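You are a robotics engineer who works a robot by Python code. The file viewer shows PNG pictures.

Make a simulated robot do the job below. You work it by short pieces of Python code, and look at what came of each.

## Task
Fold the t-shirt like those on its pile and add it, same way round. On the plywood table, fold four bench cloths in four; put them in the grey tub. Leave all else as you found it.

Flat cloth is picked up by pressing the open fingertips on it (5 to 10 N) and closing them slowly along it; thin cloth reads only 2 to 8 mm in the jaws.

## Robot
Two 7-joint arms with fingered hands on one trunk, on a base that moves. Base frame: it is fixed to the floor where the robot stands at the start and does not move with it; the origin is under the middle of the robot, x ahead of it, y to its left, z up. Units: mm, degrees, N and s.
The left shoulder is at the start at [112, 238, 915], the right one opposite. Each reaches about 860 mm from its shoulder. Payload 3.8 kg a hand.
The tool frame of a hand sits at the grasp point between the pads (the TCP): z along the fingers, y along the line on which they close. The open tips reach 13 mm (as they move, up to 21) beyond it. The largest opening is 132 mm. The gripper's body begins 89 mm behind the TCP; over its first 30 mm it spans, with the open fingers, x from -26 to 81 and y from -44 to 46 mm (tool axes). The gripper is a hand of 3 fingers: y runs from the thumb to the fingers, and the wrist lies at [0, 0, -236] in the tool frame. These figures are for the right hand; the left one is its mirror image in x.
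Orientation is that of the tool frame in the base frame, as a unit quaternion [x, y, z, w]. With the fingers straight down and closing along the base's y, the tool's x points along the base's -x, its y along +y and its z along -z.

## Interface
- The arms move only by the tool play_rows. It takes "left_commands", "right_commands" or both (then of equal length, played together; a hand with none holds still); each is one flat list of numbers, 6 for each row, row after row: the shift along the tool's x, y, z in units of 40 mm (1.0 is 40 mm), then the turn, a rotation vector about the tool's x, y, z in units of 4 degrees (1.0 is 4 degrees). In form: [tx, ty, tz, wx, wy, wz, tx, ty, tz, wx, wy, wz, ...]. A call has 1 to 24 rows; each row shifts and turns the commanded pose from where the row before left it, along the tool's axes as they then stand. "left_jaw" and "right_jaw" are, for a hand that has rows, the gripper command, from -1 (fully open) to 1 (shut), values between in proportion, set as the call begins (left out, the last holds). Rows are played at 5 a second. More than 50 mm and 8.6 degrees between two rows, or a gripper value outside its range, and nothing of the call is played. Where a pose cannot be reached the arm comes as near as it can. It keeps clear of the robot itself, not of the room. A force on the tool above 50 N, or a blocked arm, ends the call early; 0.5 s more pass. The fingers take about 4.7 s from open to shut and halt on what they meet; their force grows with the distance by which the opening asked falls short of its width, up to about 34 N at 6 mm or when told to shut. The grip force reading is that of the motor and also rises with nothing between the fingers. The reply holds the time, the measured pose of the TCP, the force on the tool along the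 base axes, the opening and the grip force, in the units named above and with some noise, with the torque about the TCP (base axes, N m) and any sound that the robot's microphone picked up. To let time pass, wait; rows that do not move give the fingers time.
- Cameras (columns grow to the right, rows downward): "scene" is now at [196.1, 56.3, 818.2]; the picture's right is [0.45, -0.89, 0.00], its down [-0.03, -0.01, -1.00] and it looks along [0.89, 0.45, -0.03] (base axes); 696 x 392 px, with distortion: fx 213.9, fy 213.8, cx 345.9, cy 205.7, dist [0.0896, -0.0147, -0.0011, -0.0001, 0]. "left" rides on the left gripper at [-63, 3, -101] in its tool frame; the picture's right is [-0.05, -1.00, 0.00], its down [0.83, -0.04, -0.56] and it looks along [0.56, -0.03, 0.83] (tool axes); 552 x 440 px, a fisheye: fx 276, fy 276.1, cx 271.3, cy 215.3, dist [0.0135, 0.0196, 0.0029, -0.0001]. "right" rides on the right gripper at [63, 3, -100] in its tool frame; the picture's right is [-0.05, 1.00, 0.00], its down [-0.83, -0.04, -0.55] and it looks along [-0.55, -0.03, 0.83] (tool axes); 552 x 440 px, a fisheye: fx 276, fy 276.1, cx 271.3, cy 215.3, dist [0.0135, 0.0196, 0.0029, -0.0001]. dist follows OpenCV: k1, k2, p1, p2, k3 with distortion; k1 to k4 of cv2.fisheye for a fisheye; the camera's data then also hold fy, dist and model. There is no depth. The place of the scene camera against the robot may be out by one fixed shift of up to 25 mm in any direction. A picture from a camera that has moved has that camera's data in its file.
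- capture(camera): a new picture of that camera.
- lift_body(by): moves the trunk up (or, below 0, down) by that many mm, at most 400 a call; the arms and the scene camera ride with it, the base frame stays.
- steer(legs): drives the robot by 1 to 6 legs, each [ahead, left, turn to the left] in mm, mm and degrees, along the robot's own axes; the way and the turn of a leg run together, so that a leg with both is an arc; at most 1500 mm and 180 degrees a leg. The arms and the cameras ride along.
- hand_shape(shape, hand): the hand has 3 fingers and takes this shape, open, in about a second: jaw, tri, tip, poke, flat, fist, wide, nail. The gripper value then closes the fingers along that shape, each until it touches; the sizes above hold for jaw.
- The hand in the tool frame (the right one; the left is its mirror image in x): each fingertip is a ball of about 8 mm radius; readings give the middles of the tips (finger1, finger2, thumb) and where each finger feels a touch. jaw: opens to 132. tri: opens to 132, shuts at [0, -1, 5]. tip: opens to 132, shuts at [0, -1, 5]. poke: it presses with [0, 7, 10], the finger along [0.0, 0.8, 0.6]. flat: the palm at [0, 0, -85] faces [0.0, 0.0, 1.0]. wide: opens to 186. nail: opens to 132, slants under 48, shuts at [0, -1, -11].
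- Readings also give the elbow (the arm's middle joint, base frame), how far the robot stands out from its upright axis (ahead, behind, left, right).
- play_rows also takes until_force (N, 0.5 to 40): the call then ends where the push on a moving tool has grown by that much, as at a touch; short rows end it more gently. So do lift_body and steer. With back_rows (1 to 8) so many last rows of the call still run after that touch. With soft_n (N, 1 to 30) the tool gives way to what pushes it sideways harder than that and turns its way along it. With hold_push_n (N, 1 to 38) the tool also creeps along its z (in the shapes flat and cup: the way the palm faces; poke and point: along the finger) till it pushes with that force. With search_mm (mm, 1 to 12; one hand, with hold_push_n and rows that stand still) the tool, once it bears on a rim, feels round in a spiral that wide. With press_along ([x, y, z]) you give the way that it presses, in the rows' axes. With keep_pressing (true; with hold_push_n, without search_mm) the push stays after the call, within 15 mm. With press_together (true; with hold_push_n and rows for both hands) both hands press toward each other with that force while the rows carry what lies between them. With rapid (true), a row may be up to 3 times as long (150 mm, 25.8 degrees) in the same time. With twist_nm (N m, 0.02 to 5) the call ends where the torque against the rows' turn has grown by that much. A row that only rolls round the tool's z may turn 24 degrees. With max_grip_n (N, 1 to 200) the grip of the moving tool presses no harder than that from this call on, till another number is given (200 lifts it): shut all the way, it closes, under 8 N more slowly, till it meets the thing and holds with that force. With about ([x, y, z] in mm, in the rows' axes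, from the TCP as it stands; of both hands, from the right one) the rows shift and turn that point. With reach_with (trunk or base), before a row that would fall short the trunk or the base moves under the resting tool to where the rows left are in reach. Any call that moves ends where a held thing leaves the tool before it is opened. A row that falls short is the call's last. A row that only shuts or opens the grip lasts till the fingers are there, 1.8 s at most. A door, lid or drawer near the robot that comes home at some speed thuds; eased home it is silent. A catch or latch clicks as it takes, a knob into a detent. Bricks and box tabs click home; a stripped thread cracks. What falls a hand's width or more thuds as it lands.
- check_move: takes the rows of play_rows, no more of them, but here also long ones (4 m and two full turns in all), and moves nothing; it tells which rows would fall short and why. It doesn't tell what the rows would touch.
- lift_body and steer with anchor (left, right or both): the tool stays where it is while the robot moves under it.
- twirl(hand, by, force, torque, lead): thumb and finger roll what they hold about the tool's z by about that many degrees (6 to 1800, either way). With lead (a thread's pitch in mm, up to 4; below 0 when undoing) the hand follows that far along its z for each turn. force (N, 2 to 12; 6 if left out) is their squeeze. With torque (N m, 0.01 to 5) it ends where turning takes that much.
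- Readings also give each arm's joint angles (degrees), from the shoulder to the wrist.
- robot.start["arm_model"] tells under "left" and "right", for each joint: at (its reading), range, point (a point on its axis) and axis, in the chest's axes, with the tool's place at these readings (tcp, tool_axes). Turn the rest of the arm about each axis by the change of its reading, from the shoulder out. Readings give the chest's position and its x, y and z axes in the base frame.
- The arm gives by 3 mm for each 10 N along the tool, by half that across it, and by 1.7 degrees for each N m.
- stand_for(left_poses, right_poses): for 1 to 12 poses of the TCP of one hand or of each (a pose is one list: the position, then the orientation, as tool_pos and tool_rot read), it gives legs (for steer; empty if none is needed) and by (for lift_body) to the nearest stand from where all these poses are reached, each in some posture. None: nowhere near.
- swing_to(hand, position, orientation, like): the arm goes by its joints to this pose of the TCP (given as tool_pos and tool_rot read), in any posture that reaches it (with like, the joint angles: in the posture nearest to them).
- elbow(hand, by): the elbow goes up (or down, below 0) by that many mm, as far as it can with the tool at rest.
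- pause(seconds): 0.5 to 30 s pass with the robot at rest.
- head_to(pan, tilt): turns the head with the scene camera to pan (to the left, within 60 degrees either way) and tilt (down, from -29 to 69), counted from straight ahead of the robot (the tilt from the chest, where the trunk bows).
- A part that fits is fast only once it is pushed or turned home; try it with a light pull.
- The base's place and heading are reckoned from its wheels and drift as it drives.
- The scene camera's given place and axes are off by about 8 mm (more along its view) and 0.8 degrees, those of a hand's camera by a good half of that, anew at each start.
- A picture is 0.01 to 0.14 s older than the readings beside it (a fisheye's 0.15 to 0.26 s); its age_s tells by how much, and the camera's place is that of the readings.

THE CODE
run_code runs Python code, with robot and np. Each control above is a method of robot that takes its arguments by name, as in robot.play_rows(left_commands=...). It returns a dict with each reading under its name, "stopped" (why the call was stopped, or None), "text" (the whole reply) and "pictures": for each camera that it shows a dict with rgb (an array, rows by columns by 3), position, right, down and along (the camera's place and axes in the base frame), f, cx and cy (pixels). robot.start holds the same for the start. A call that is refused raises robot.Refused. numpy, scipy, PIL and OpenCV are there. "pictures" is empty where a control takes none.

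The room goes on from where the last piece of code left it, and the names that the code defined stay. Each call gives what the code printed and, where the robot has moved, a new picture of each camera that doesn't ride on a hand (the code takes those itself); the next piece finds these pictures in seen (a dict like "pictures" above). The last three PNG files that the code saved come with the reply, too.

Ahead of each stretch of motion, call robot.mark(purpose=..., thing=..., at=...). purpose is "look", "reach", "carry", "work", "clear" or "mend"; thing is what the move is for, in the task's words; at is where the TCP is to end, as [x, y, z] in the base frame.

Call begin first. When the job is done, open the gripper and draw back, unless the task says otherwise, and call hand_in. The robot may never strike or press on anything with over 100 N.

Request:
begin()

```text
The code runs in /workdir/runs/start0.
time_s: 0.0
left_tool_pos: [357.1, 441.4, 956.1]
left_tool_rot: [-0.002, 1.0, 0.003, -0.003]
left_force: [0.0, 0.0, 0.0]
left_torque: [0.0, 0.0, 0.0]
left_grip_width: 131.9
left_grasp_force: 0.1
left_shape: jaw
left_fingertips: [[-12.6, 73.9, 4.8], [11.7, 74.1, 4.6], [-0.2, -74.8, 4.1]]
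left_joint angles: [79.8, 138.0, -24.7, 105.4, -48.2, 102.4, -75.0]
left_elbow: [75.9, 493.0, 1110.9]
right_tool_pos: [439.1, 32.2, 908.1]
right_tool_rot: [0.004, 1.0, -0.001, -0.002]
right_force: [0.0, 0.0, 0.0]
right_torque: [0.0, 0.0, 0.0]
right_grip_width: 131.9
right_grasp_force: 0.1
right_shape: jaw
right_fingertips: [[11.7, 74.0, 4.6], [-11.9, 73.7, 5.2], [-0.6, -74.4, 4.5]]
right_joint angles: [152.0, 42.5, -75.8, 93.9, 118.2, -98.2, -2.1]
right_elbow: [400.8, -258.8, 1089.0]
trunk travel left (down, up): [-219.0, 262.0]
robot x, y, heading: [-1.3, -0.5, 0.0]
stands out: [490.0, 300.0, 570.0, 310.0]
chest position: [70.0, -0.1, 926.0]
chest axes: [[0.7981, 0.0, -0.6026], [0.0, 1.0, 0.0], [0.6026, 0.0, 0.7981]]
head pan, tilt: [26.5, 1.7]
at 0 s; pictures: scene
```

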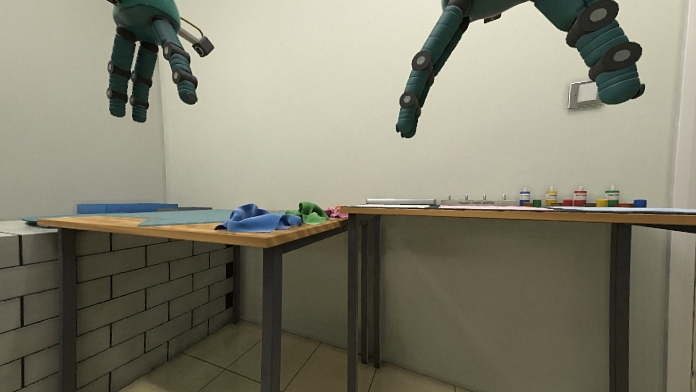

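```python
import numpy as np, json
from PIL import Image
print({k:(v if k not in('pictures','text') else None) for k,v in robot.start.items()})
print([m for m in dir(robot) if not m.startswith('_')])
for c in ['left','right']:
    r=robot.capture(camera=c)
    p=r['pictures'][c]
    print({k:v for k,v in p.items() if k!='rgb'})
    Image.fromarray(p['rgb']).save(f'{c}.png')
p=robot.start['pictures']['scene']
print({k:v for k,v in p.items() if k!='rgb'})
Image.fromarray(p['rgb']).resize((1392,784),Image.LANCZOS).save('s.png')
```

```text
{'stopped': None, 'text': None, 'time_s': 0.0, 'left_tool_pos': [357.1, 441.4, 956.1], 'left_tool_rot': [-0.002, 1.0, 0.003, -0.003], 'left_force': [0.0, 0.0, 0.0], 'left_torque': [0.0, 0.0, 0.0], 'left_grip_width': 131.9, 'left_grasp_force': 0.1, 'left_shape': 'jaw', 'left_fingertips': [[-12.6, 73.9, 4.8], [11.7, 74.1, 4.6], [-0.2, -74.8, 4.1]], 'left_joint angles': [79.8, 138.0, -24.7, 105.4, -48.2, 102.4, -75.0], 'left_elbow': [75.9, 493.0, 1110.9], 'right_tool_pos': [439.1, 32.2, 908.1], 'right_tool_rot': [0.004, 1.0, -0.001, -0.002], 'right_force': [0.0, 0.0, 0.0], 'right_torque': [0.0, 0.0, 0.0], 'right_grip_width': 131.9, 'right_grasp_force': 0.1, 'right_shape': 'jaw', 'right_fingertips': [[11.7, 74.0, 4.6], [-11.9, 73.7, 5.2], [-0.6, -74.4, 4.5]], 'right_joint angles': [152.0, 42.5, -75.8, 93.9, 118.2, -98.2, -2.1], 'right_elbow': [400.8, -258.8, 1089.0], 'trunk travel left (down, up)': [-219.0, 262.0], 'robot x, y, heading': [-1.3, -0.5, 0.0], 'stands out': [490.0, 300.0, 570.0, 310.0], 'chest position': [70.0, -0.1, 926.0], 'chest axes': [[0.7981, 0.0, -0.6026], [0.0, 1.0, 0.0], [0.6026, 0.0, 0.7981]], 'head pan, tilt': [26.5, 1.7], 'pictures': None, 'arm_model': {'left': {'at': [79.81, 138.01, -24.67, 105.41, -48.2, 102.42, -74.97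], 'range': [[-66.0, 170.0], [-23.0, 147.0], [-147.0, 147.0], [2.0, 144.0], [-164.0, 164.0], [-115.0, 115.0], [-172.0, 172.0]], 'point': [[20.0, 173.9, 0.0], [40.1, 237.9, 16.0], [-8.7, 314.7, 49.0], [-107.3, 492.6, 151.1], [-57.7, 491.0, 237.6], [69.6, 440.3, 386.5], [102.5, 440.6, 342.4]], 'axis': [[0.0, -0.9553, -0.2955], [0.177, -0.2909, 0.9403], [0.5042, -0.7937, -0.3404], [0.6942, 0.607, -0.3868], [-0.6291, 0.2507, -0.7358], [0.2021, 0.9668, 0.1566], [-0.5977, -0.0049, 0.8017]], 'slides': [False, False, False, False, False, False, False], 'tcp': [210.9, 441.5, 197.1], 'tool_axes': [[-0.8017, -0.0038, -0.5977], [-0.0059, 1.0, 0.0016], [0.5977, 0.0049, -0.8017]]}, 'right': {'at': [151.99, 42.55, -75.85, 93.95, 118.19, -98.21, -2.14], 'range': [[-66.0, 170.0], [-23.0, 147.0], [-147.0, 147.0], [2.0, 144.0], [-164.0, 164.0], [-115.0, 115.0], [-172.0, 172.0]], 'point': [[20.0, -173.9, 0.0], [29.6, -231.6, 36.7], [70.6, -248.3, 122.6], [165.8, -258.5, 329.2], [173.5, -167.4, 369.1], [163.4, 32.7, 397.3], [196.4, 32.6, 353.2]], 'axis': [[0.0, -0.9553, 0.2955], [0.8828, -0.1388, -0.4487], [0.4244, -0.1734, 0.8887], [-0.9052, -0.1038, 0.4121], [-0.0499, 0.989, 0.1393], [0.7996, -0.044, 0.5989], [0.5994, -0.0014, -0.8004]], 'slides': [False, False, False, False, False, False, False], 'tcp': [305.1, 32.4, 208.1], 'tool_axes': [[-0.8004, 0.0067, -0.5994], [0.0062, 1.0, 0.0029], [0.5994, -0.0014, -0.8004]]}}}
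['Refused', 'start']
{'position': array([ 420.9,  444.4, 1056.2]), 'right': array([ 0.0574, -0.9983, -0.0041]), 'down': array([-0.8269, -0.0498,  0.5601]), 'along': array([-0.5594, -0.0288, -0.8284]), 'f': 276.0, 'cx': 271.3, 'cy': 215.3, 'fy': 276.1, 'dist': array([ 0.0135,  0.0196,  0.0029, -0.0001]), 'model': 'fisheye', 'age_s': 0.164}
{'position': array([ 377. ,   35.9, 1008.8]), 'right': array([ 0.0569,  0.9984, -0.0027]), 'down': array([ 0.8326, -0.0461,  0.552 ]), 'along': array([ 0.5509, -0.0336, -0.8339]), 'f': 276.0, 'cx': 271.3, 'cy': 215.3, 'fy': 276.1, 'dist': array([ 0.0135,  0.0196,  0.0029, -0.0001]), 'model': 'fisheye', 'age_s': 0.166}
{'position': array([196.1,  56.3, 818.2]), 'right': array([ 0.4468, -0.8946,  0.    ]), 'down': array([-0.0261, -0.0131, -0.9996]), 'along': array([ 0.8942,  0.4466, -0.0292]), 'f': 213.9, 'cx': 345.9, 'cy': 205.7, 'fy': 213.8, 'dist': array([ 0.0896, -0.0147, -0.0011, -0.0001,  0.    ]), 'model': 'radial', 'age_s': 0.044}
at 0 s; pictures: left.png, right.png, s.png
```

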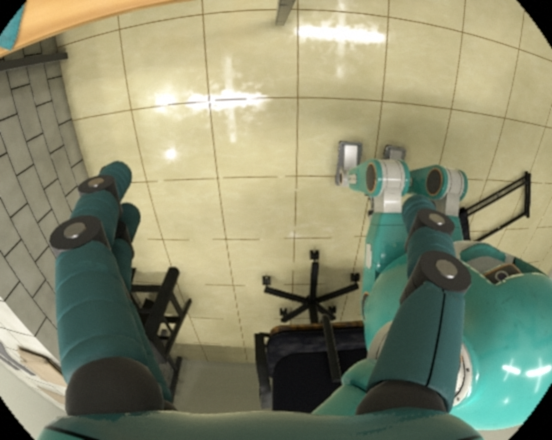

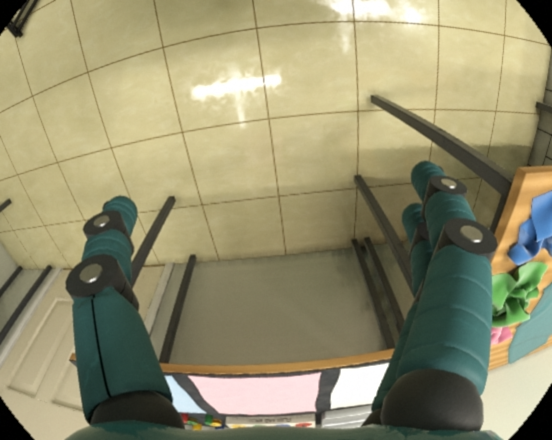

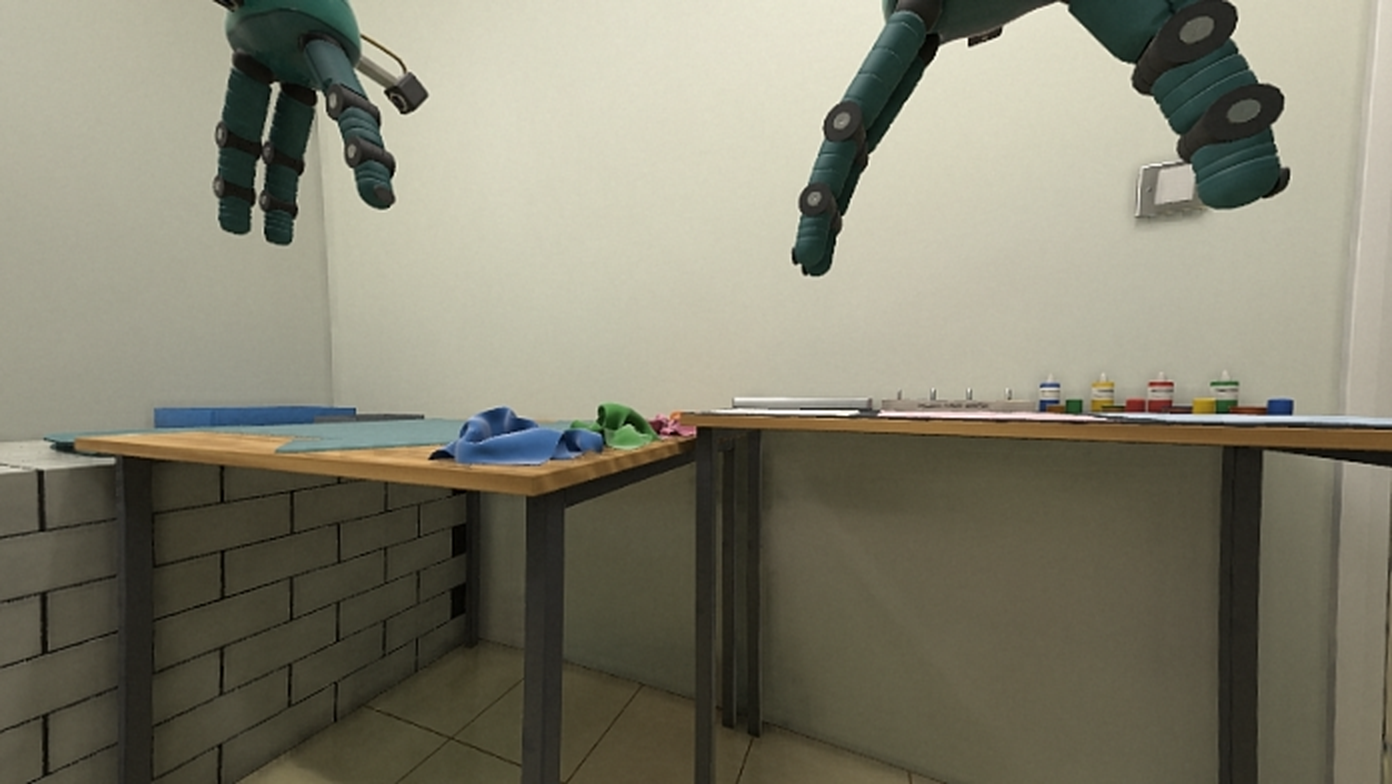

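```python
import cv2
from scipy.spatial.transform import Rotation as Rot, Slerp
def show(r,keys=None):
    for k,v in r.items():
        if k in('pictures','text','arm_model'): continue
        if keys and not any(s in k for s in keys): continue
        print(k,v)
def save(p,name,s=2):
    im=Image.fromarray(p['rgb']); im=im.resize((im.width*s,im.height*s),Image.LANCZOS); im.save(name)
robot.mark(purpose='look',thing='tables',at=[357,441,1218])
r=robot.lift_body(by=262); show(r)
r=robot.head_to(pan=26,tilt=25); show(r,['head','chest'])
print(r['pictures'].keys())
p=robot.capture(camera='scene')['pictures']['scene']; print({k:v for k,v in p.items() if k!='rgb'})
P1=p; save(p,'s.png')
```

```text
stopped None
time_s 3.8
left_tool_pos [358.7, 441.5, 1216.7]
left_tool_rot [-0.001, 1.0, 0.003, -0.004]
left_force [-0.2, 0.1, -0.3]
left_torque [-0.02, -0.03, -0.01]
left_grip_width 131.9
left_grasp_force 0.0
left_shape jaw
left_fingertips [[-12.6, 73.9, 4.8], [11.7, 74.1, 4.6], [-0.2, -74.8, 4.1]]
left_joint angles [-3.2, 135.4, 17.0, 86.7, -45.8, 95.1, -81.2]
left_elbow [64.9, 464.0, 1408.9]
right_tool_pos [440.7, 32.6, 1167.4]
right_tool_rot [0.003, 1.0, 0.001, -0.003]
right_force [0.3, -0.1, -0.5]
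right_torque [0.01, 0.04, 0.01]
right_grip_width 131.9
right_grasp_force 0.1
right_shape jaw
right_fingertips [[11.7, 74.0, 4.6], [-11.9, 73.7, 5.2], [-0.6, -74.4, 4.5]]
right_joint angles [108.3, 25.5, -54.4, 72.7, 97.6, -112.5, -15.9]
right_elbow [337.0, -222.1, 1287.0]
trunk travel left (down, up) [-481.0, 0.0]
robot x, y, heading [-1.1, -0.5, 0.0]
stands out [490.0, 280.0, 540.0, 310.0]
chest position [-17.8, 0.0, 1183.6]
chest axes [[0.9928, -0.0001, -0.1198], [0.0001, 1.0, -0.0001], [0.1198, 0.0001, 0.9928]]
head pan, tilt [26.5, 1.7]
robot x, y, heading [-1.3, -0.5, 0.0]
chest position [-18.5, -0.0, 1183.7]
chest axes [[0.9929, 0.0, -0.1191], [0.0, 1.0, 0.0], [0.1191, 0.0, 0.9929]]
head pan, tilt [26.0, 25.0]
dict_keys([])
{'position': array([ 219.9,   54.4, 1061.8]), 'right': array([ 0.4384, -0.8988,  0.    ]), 'down': array([-0.3805, -0.1856, -0.906 ]), 'along': array([ 0.8143,  0.3972, -0.4234]), 'f': 213.9, 'cx': 345.9, 'cy': 205.7, 'fy': 213.8, 'dist': array([ 0.0896, -0.0147, -0.0011, -0.0001,  0.    ]), 'model': 'radial', 'age_s': 0.018}
at 5 s; pictures: scene, s.png
```

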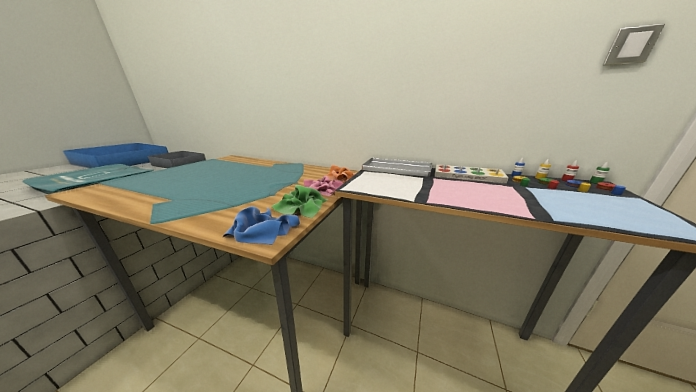

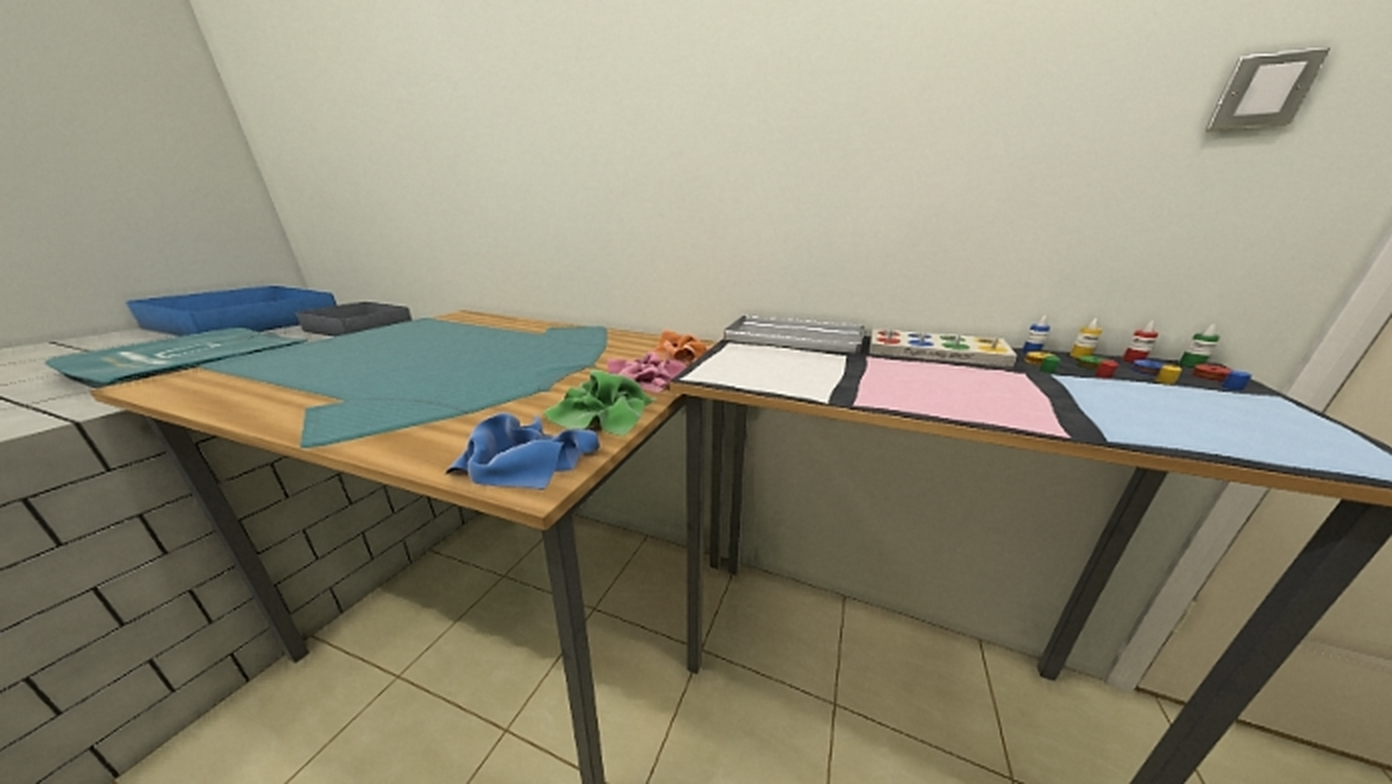

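```python
r=robot.head_to(pan=60,tilt=25)
P2=robot.capture(camera='scene')['pictures']['scene']; save(P2,'s2.png'); print({k:v for k,v in P2.items() if k!='rgb'})
PL=robot.capture(camera='left')['pictures']['left']; save(PL,'l.png')
PR=robot.capture(camera='right')['pictures']['right']; save(PR,'r.png')
```

```text
{'position': array([ 194.9,   89. , 1061.8]), 'right': array([ 0.7164, -0.6977,  0.    ]), 'down': array([-0.2955, -0.3034, -0.9059]), 'along': array([ 0.6321,  0.649 , -0.4235]), 'f': 213.9, 'cx': 345.9, 'cy': 205.7, 'fy': 213.8, 'dist': array([ 0.0896, -0.0147, -0.0011, -0.0001,  0.    ]), 'model': 'radial', 'age_s': 0.043}
at 6 s; pictures: scene, s2.png, l.png, r.png
```

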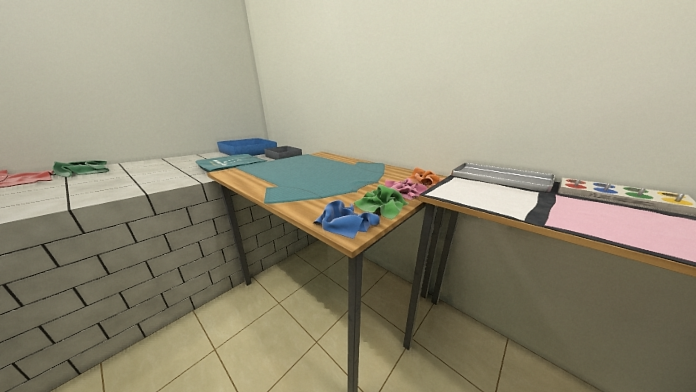

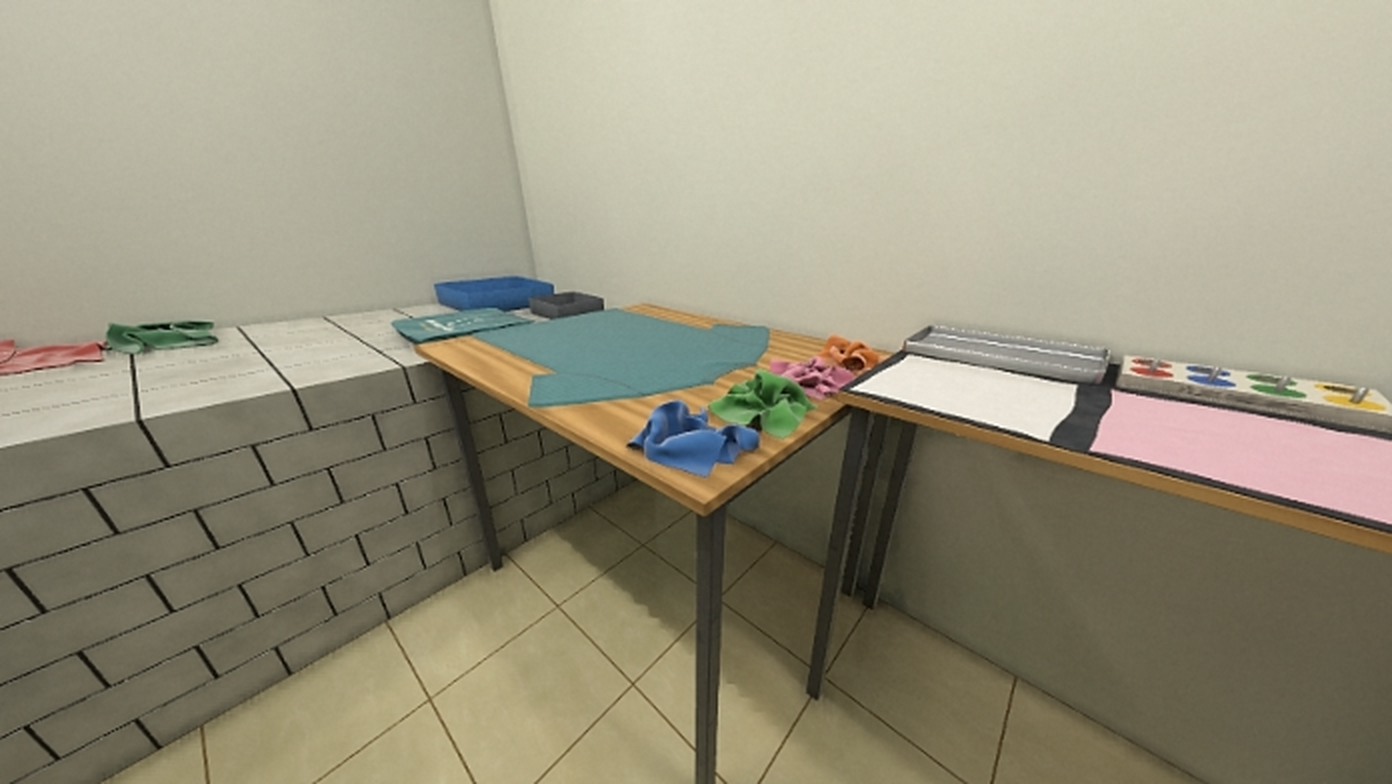

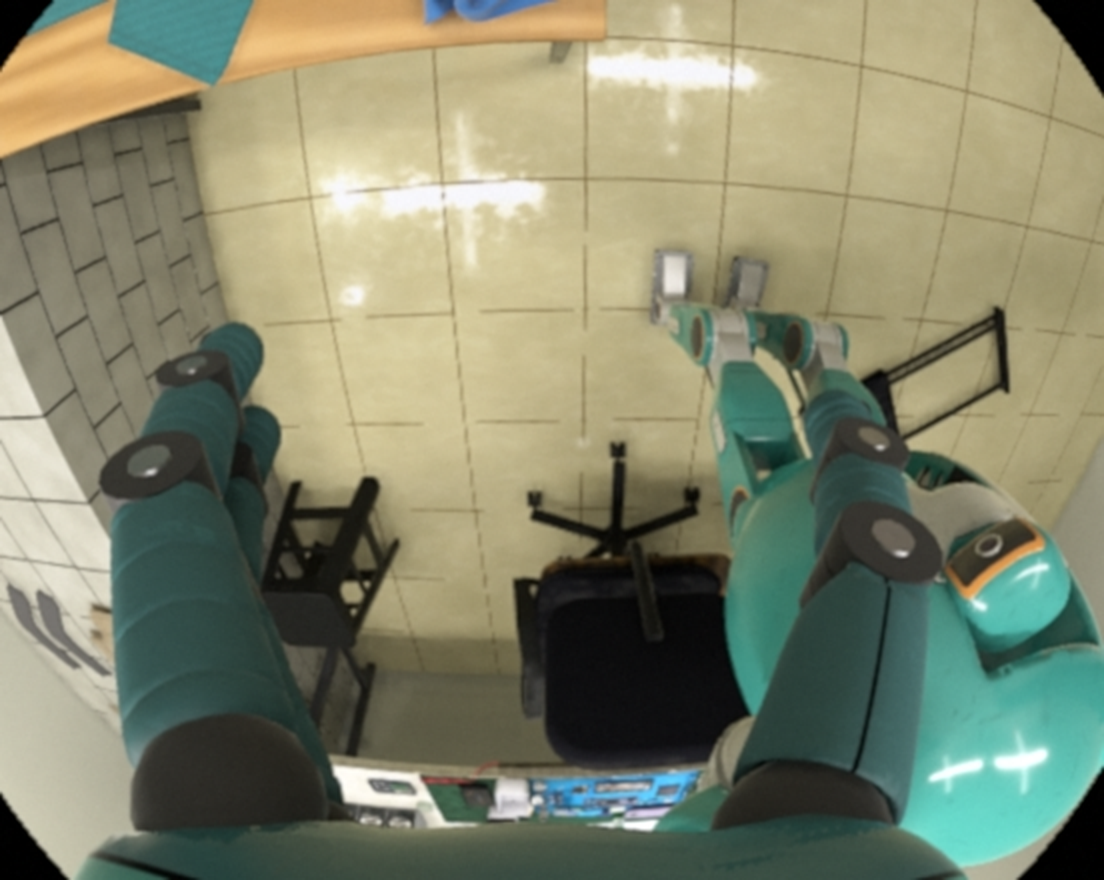

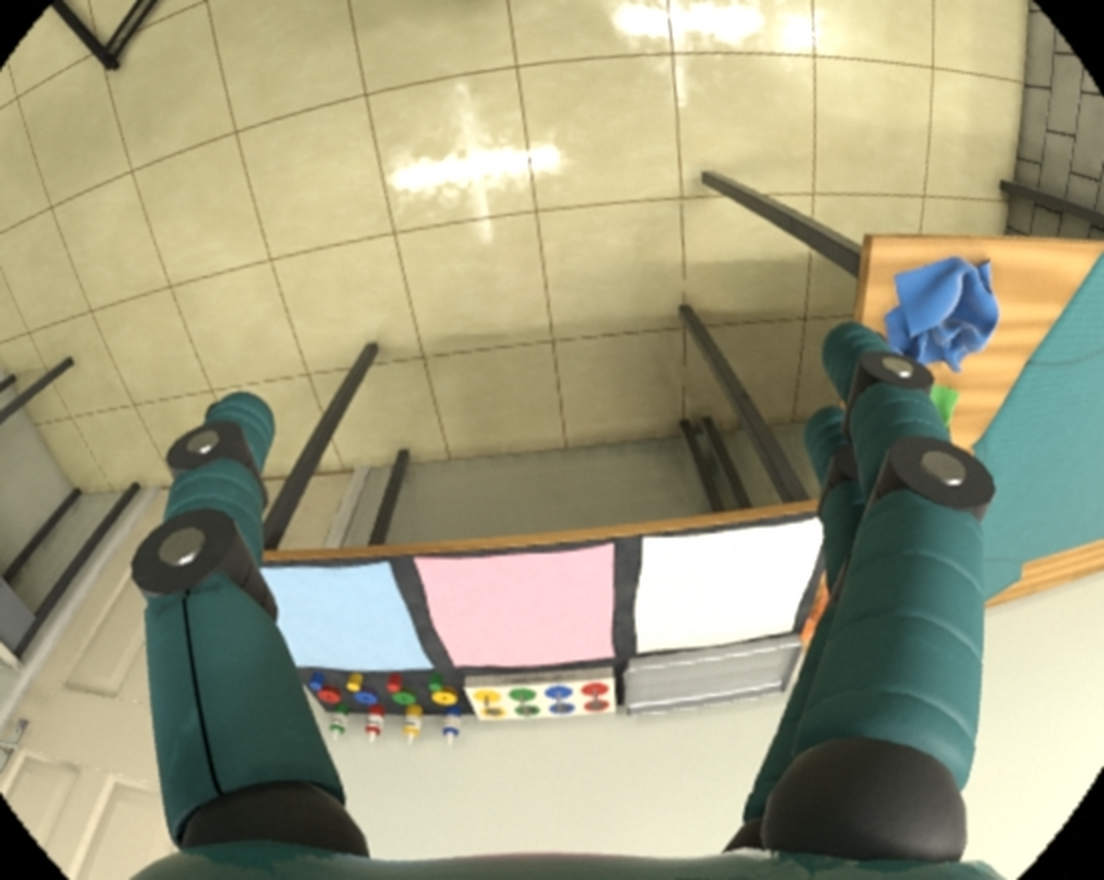

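```python
def K(p): return np.array([[p['f'],0,p['cx']],[0,p['fy'],p['cy']],[0,0,1.]])
def Rc(p):
    M=np.array([p['right'],p['down'],p['along']],float)
    u,s,vt=np.linalg.svd(M); return u@vt
def ray(p,uv):
    uv=np.array(uv,float).reshape(-1,1,2)
    if p['model']=='fisheye':
        x=(uv[:,0,0]-p['cx'])/p['f']; y=(uv[:,0,1]-p['cy'])/p['fy']
        td=np.hypot(x,y); t=td.copy(); k=p['dist']
        for _ in range(20):
            f=t*(1+k[0]*t**2+k[1]*t**4+k[2]*t**6+k[3]*t**8)-td
            t-=f/(1+3*k[0]*t**2+5*k[1]*t**4+7*k[2]*t**6+9*k[3]*t**8)
        s=np.sin(t)/np.maximum(td,1e-9)
        d=np.stack([x*s,y*s,np.cos(t)],1)
    else:
        n=cv2.undistortPointsIter(uv,K(p),np.array(p['dist'],float),None,None,(3,100,1e-9)).reshape(-1,2)
        d=np.c_[n,np.ones(len(n))]; d/=np.linalg.norm(d,axis=1)[:,None]
    return d@Rc(p)
def proj(p,X):
    X=np.array(X,float).reshape(-1,3); c=(X-p['position'])@Rc(p).T
    if p['model']=='fisheye':
        r=np.hypot(c[:,0],c[:,1]); t=np.arctan2(r,c[:,2]); k=p['dist']
        td=t*(1+k[0]*t**2+k[1]*t**4+k[2]*t**6+k[3]*t**8)
        uv=np.stack([p['cx']+p['f']*td*c[:,0]/np.maximum(r,1e-9),p['cy']+p['fy']*td*c[:,1]/np.maximum(r,1e-9)],1)
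        uv[t>1.6]=-1e4
    else:
        z=np.maximum(c[:,2],1e-6); x=c[:,0]/z; y=c[:,1]/z; r2=x*x+y*y; k1,k2,p1,p2,k3=p['dist']
        g=1+k1*r2+k2*r2**2+k3*r2**3
        uv=np.stack([p['cx']+p['f']*(x*g+2*p1*x*y+p2*(r2+2*x*x)),p['cy']+p['fy']*(y*g+p1*(r2+2*y*y)+2*p2*x*y)],1)
        uv[(c[:,2]<=0)|(r2>5.0)]=-1e4
    return uv
def onz(p,uv,z):
    d=ray(p,uv); t=(z-p['position'][2])/d[:,2]; return (p['position']+d*t[:,None])
def tri(*obs):
    A=np.zeros((3,3)); b=np.zeros(3)
    for p,uv in obs:
        d=ray(p,uv)[0]; M=np.eye(3)-np.outer(d,d); A+=M; b+=M@p['position']
    X=np.linalg.solve(A,b)
    return X.round(1),[np.round(proj(p,X)[0]-np.array(uv),1) for p,uv in obs]
from PIL import ImageDraw
def top(p,z,xr,yr,s=1.0,name=None,grid=100,pts=None):
    # image up = +x, image left = +y
    xs=np.arange(xr[1],xr[0],-1/s); ys=np.arange(yr[1],yr[0],-1/s)
    Xg,Yg=np.meshgrid(xs,ys,indexing='ij')
    uv=proj(p,np.c_[Xg.ravel(),Yg.ravel(),np.full(Xg.size,z)]).astype(np.float32).reshape(*Xg.shape,2)
    im=cv2.remap(p['rgb'],uv[...,0],uv[...,1],cv2.INTER_CUBIC)
    if name:
        I=Image.fromarray(im); D=ImageDraw.Draw(I,'RGBA')
        if grid:
            for x in range(int(np.ceil(xr[0]/grid))*grid,int(xr[1])+1,grid):
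                D.line([(0,(xr[1]-x)*s),(I.width,(xr[1]-x)*s)],fill=(255,255,255,70)); D.text((2,(xr[1]-x)*s),f'x{x}',fill=(255,0,0,255))
            for y in range(int(np.ceil(yr[0]/grid))*grid,int(yr[1])+1,grid):
                D.line([((yr[1]-y)*s,0),((yr[1]-y)*s,I.height)],fill=(255,255,255,70)); D.text(((yr[1]-y)*s+2,2),f'y{y}',fill=(255,0,0,255))
        for q in (pts if pts is not None else []):
            u,v=(yr[1]-q[1])*s,(xr[1]-q[0])*s; D.ellipse([u-3,v-3,u+3,v+3],outline=(255,0,0,255))
        I.save(name)
    return im
P0=robot.start['pictures']['scene']
print('near-right corner',tri((P0,(533/2,477/2)),(P1,(544/2,515/2)),(P2,(706/2,504/2)),(PR,(869/2,236/2)),(PL,(606/2,38/2))))
print('near-left',tri((P0,(75/2,437/2)),(P1,(93/2,391/2)),(P2,(415/2,346/2))))
print('sleeve',tri((P0,(277/2,452/2)),(P1,(302/2,446/2)),(P2,(528/2,406/2)),(PL,(211/2,85/2))))
top(P2,750,(200,1700),(100,1900),0.6,'t2.png')
```

```text
near-right corner (array([498.7, 381.5, 741.5]), [array([-1.4,  0.6]), array([-1.8,  2.6]), array([-1.5, -0. ]), array([2.3, 0.2]), array([ 5.4, -4.7])])
near-left (array([ 438.2, 1292.2,  752.7]), [array([1.2, 0. ]), array([-1.5,  0.1]), array([0.2, 0. ])])
sleeve (array([470.6, 789.6, 749.9]), [array([-4.3, -0.1]), array([-4. ,  0.8]), array([-1. , -0.6]), array([ 3.3, -8.1])])
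at 6 s; pictures: t2.png
```

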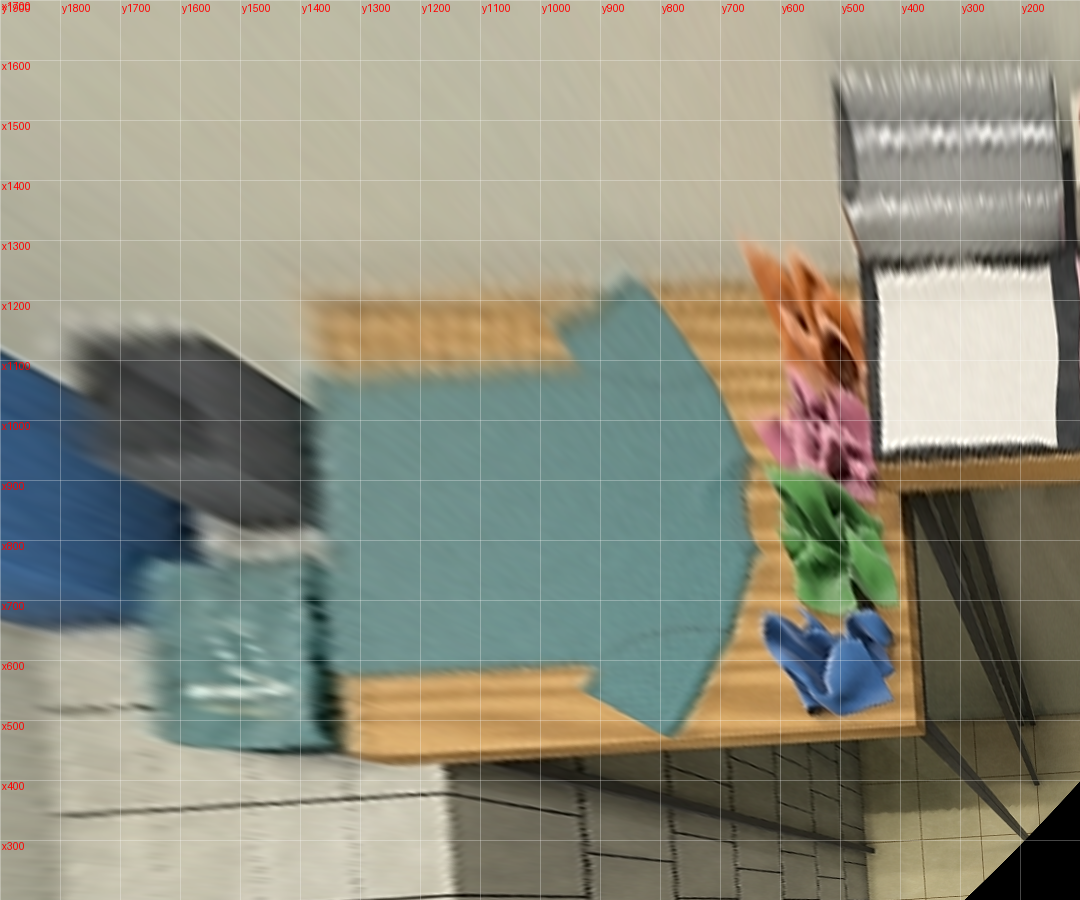

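```python
top(PL,0,(-1400,700),(-700,1700),0.4,'floor.png',grid=200)
top(P2,0,(-200,1500),(0,1700),0.4,'floor2.png',grid=200)
im=Image.fromarray(P2['rgb']).crop((0,120,340,220)).resize((1360,400),Image.LANCZOS); im.save('c.png')
```

```text
at 6 s; pictures: floor.png, floor2.png, c.png
```

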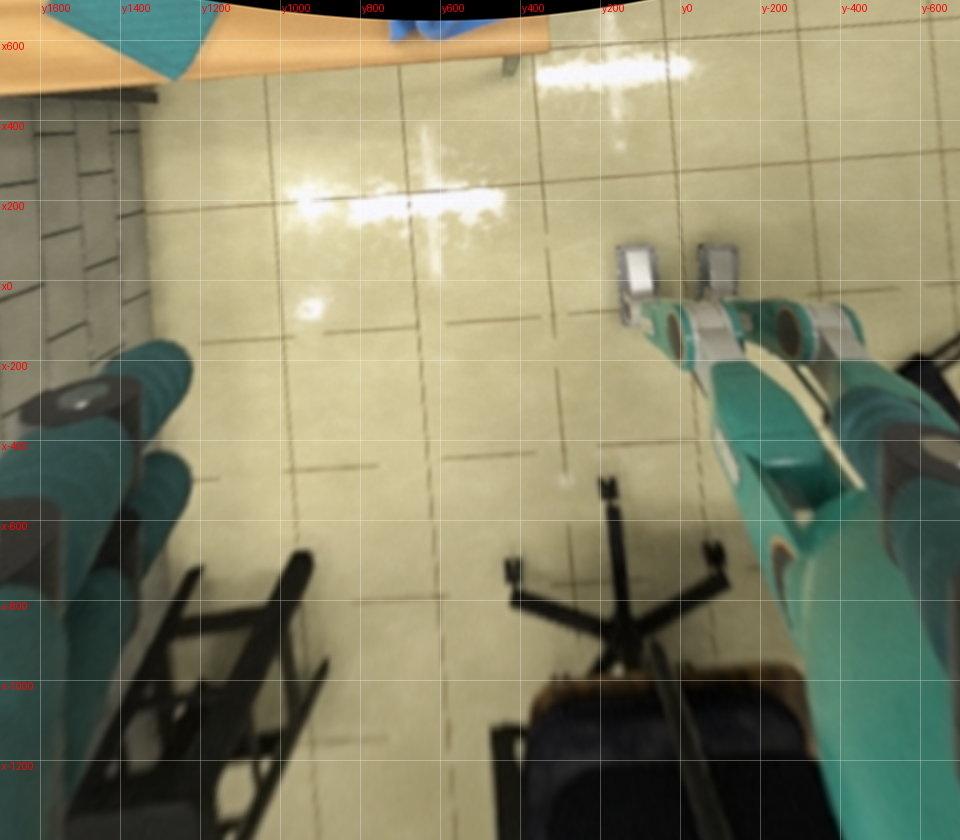

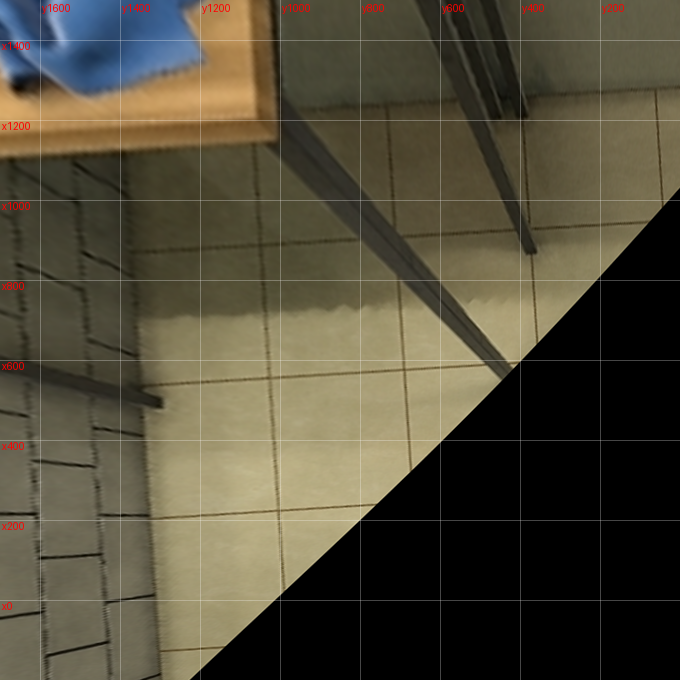

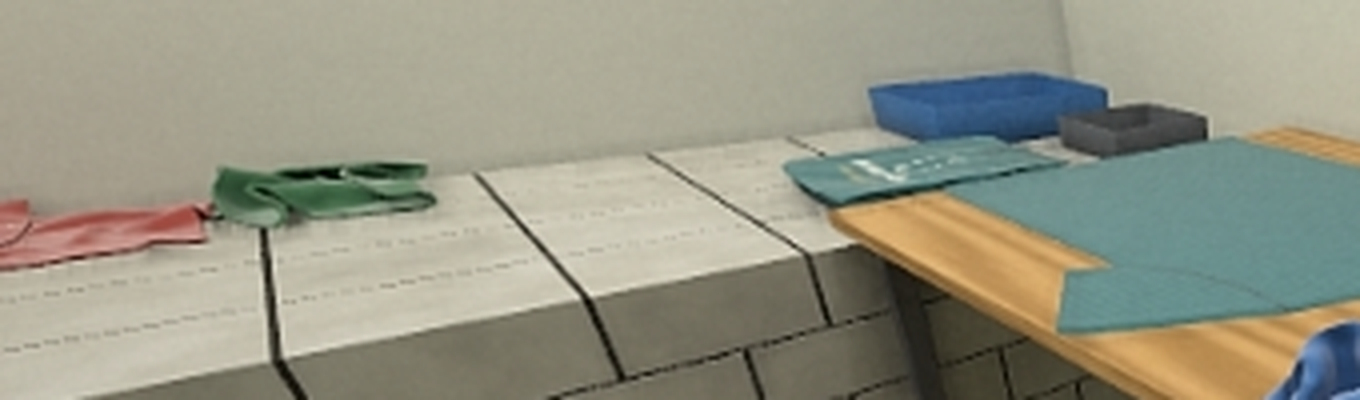

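```python
def side(p,y,xr,zr,s,name):
    xs=np.arange(xr[0],xr[1],1/s); zs=np.arange(zr[1],zr[0],-1/s)
    Zg,Xg=np.meshgrid(zs,xs,indexing='ij')
    uv=proj(p,np.c_[Xg.ravel(),np.full(Xg.size,y),Zg.ravel()]).astype(np.float32).reshape(*Xg.shape,2)
    I=Image.fromarray(cv2.remap(p['rgb'],uv[...,0],uv[...,1],cv2.INTER_CUBIC)); D=ImageDraw.Draw(I,'RGBA')
    for x in range(xr[0],xr[1],100): D.line([((x-xr[0])*s,0),((x-xr[0])*s,I.height)],fill=(255,255,255,90)); D.text(((x-xr[0])*s,0),str(x),fill='red')
    for z in range(zr[0],zr[1],100): D.line([(0,(zr[1]-z)*s),(I.width,(zr[1]-z)*s)],fill=(255,255,255,90)); D.text((0,(zr[1]-z)*s),str(z),fill='red')
    I.save(name)
side(PL,0,(-400,500),(0,1400),0.6,'side.png')
side(PL,100,(-400,500),(0,1400),0.6,'side2.png')
```

```text
at 6 s; pictures: side.png, side2.png
```

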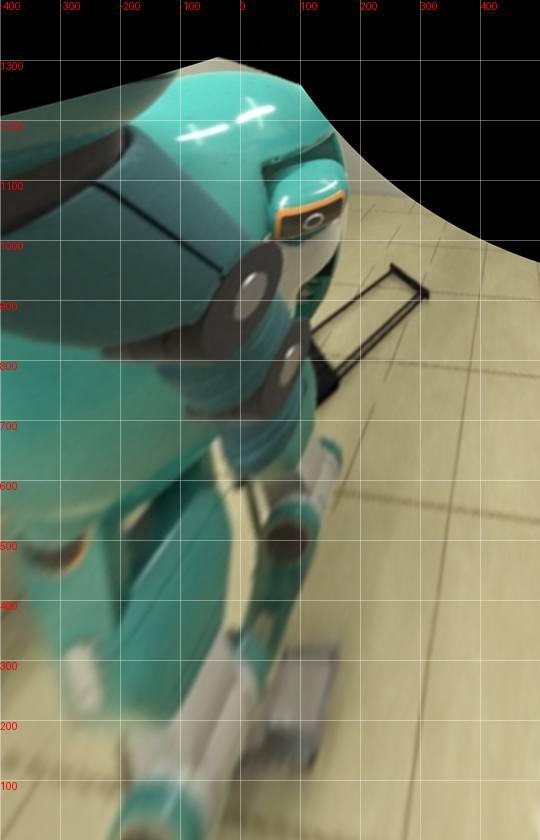

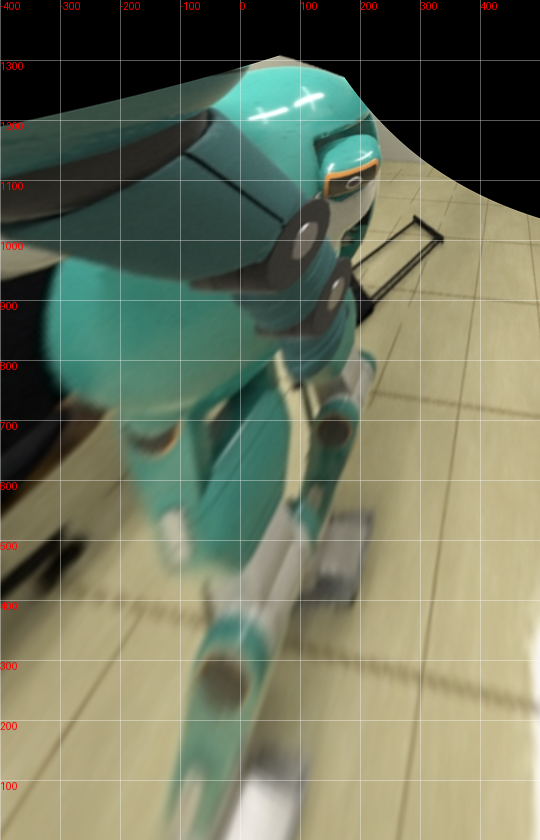

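```python
robot.mark(purpose='reach',thing='t-shirt',at=[525,1345,1217])
r=robot.steer(legs=[[190,880,3.2]]); show(r)
r=robot.head_to(pan=15,tilt=35)
def cap(c): return robot.capture(camera=c)['pictures'][c]
S1=cap('scene'); L1=cap('left'); R1=cap('right')
save(S1,'s.png'); save(L1,'l.png'); save(R1,'r.png')
for p in (S1,L1,R1): print({k:v for k,v in p.items() if k in('position','along')})
```

```text
stopped None
time_s 14.8
left_tool_pos [514.0, 1364.4, 1218.1]
left_tool_rot [-0.024, 1.0, 0.003, -0.003]
left_force [0.0, -0.2, -0.1]
left_torque [0.03, -0.01, 0.0]
left_grip_width 131.9
left_grasp_force 0.1
left_shape jaw
left_fingertips [[-12.6, 73.9, 4.8], [11.7, 74.1, 4.6], [-0.2, -74.8, 4.1]]
left_joint angles [-2.7, 135.2, 17.0, 86.9, -46.0, 95.2, -80.9]
left_elbow [219.9, 1373.8, 1409.1]
right_tool_pos [614.5, 959.7, 1170.0]
right_tool_rot [-0.021, 1.0, 0.0, -0.001]
right_force [-0.5, 0.2, 0.2]
right_torque [-0.02, -0.08, 0.0]
right_grip_width 131.9
right_grasp_force 0.1
right_shape jaw
right_fingertips [[11.7, 74.0, 4.6], [-11.9, 73.7, 5.2], [-0.6, -74.4, 4.5]]
right_joint angles [108.5, 25.6, -54.4, 72.9, 97.7, -112.6, -15.7]
right_elbow [524.1, 699.9, 1288.0]
trunk travel left (down, up) [-482.0, 0.0]
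robot x, y, heading [179.7, 908.1, 2.4]
stands out [480.0, 280.0, 540.0, 310.0]
chest position [159.0, 906.5, 1183.7]
chest axes [[0.9919, 0.0452, -0.1189], [-0.0456, 0.999, -0.0002], [0.1188, 0.0056, 0.9929]]
head pan, tilt [45.8, 25.1]
{'position': array([ 397.4,  947.5, 1040.9]), 'along': array([ 0.7814,  0.2477, -0.5728])}
{'position': array([ 577.6, 1369.6, 1318.2]), 'along': array([-0.5568, -0.0506, -0.8291])}
{'position': array([ 552.5,  960.1, 1270.5]), 'along': array([ 0.5531, -0.0057, -0.8331])}
at 16 s; pictures: scene, s.png, l.png, r.png
```

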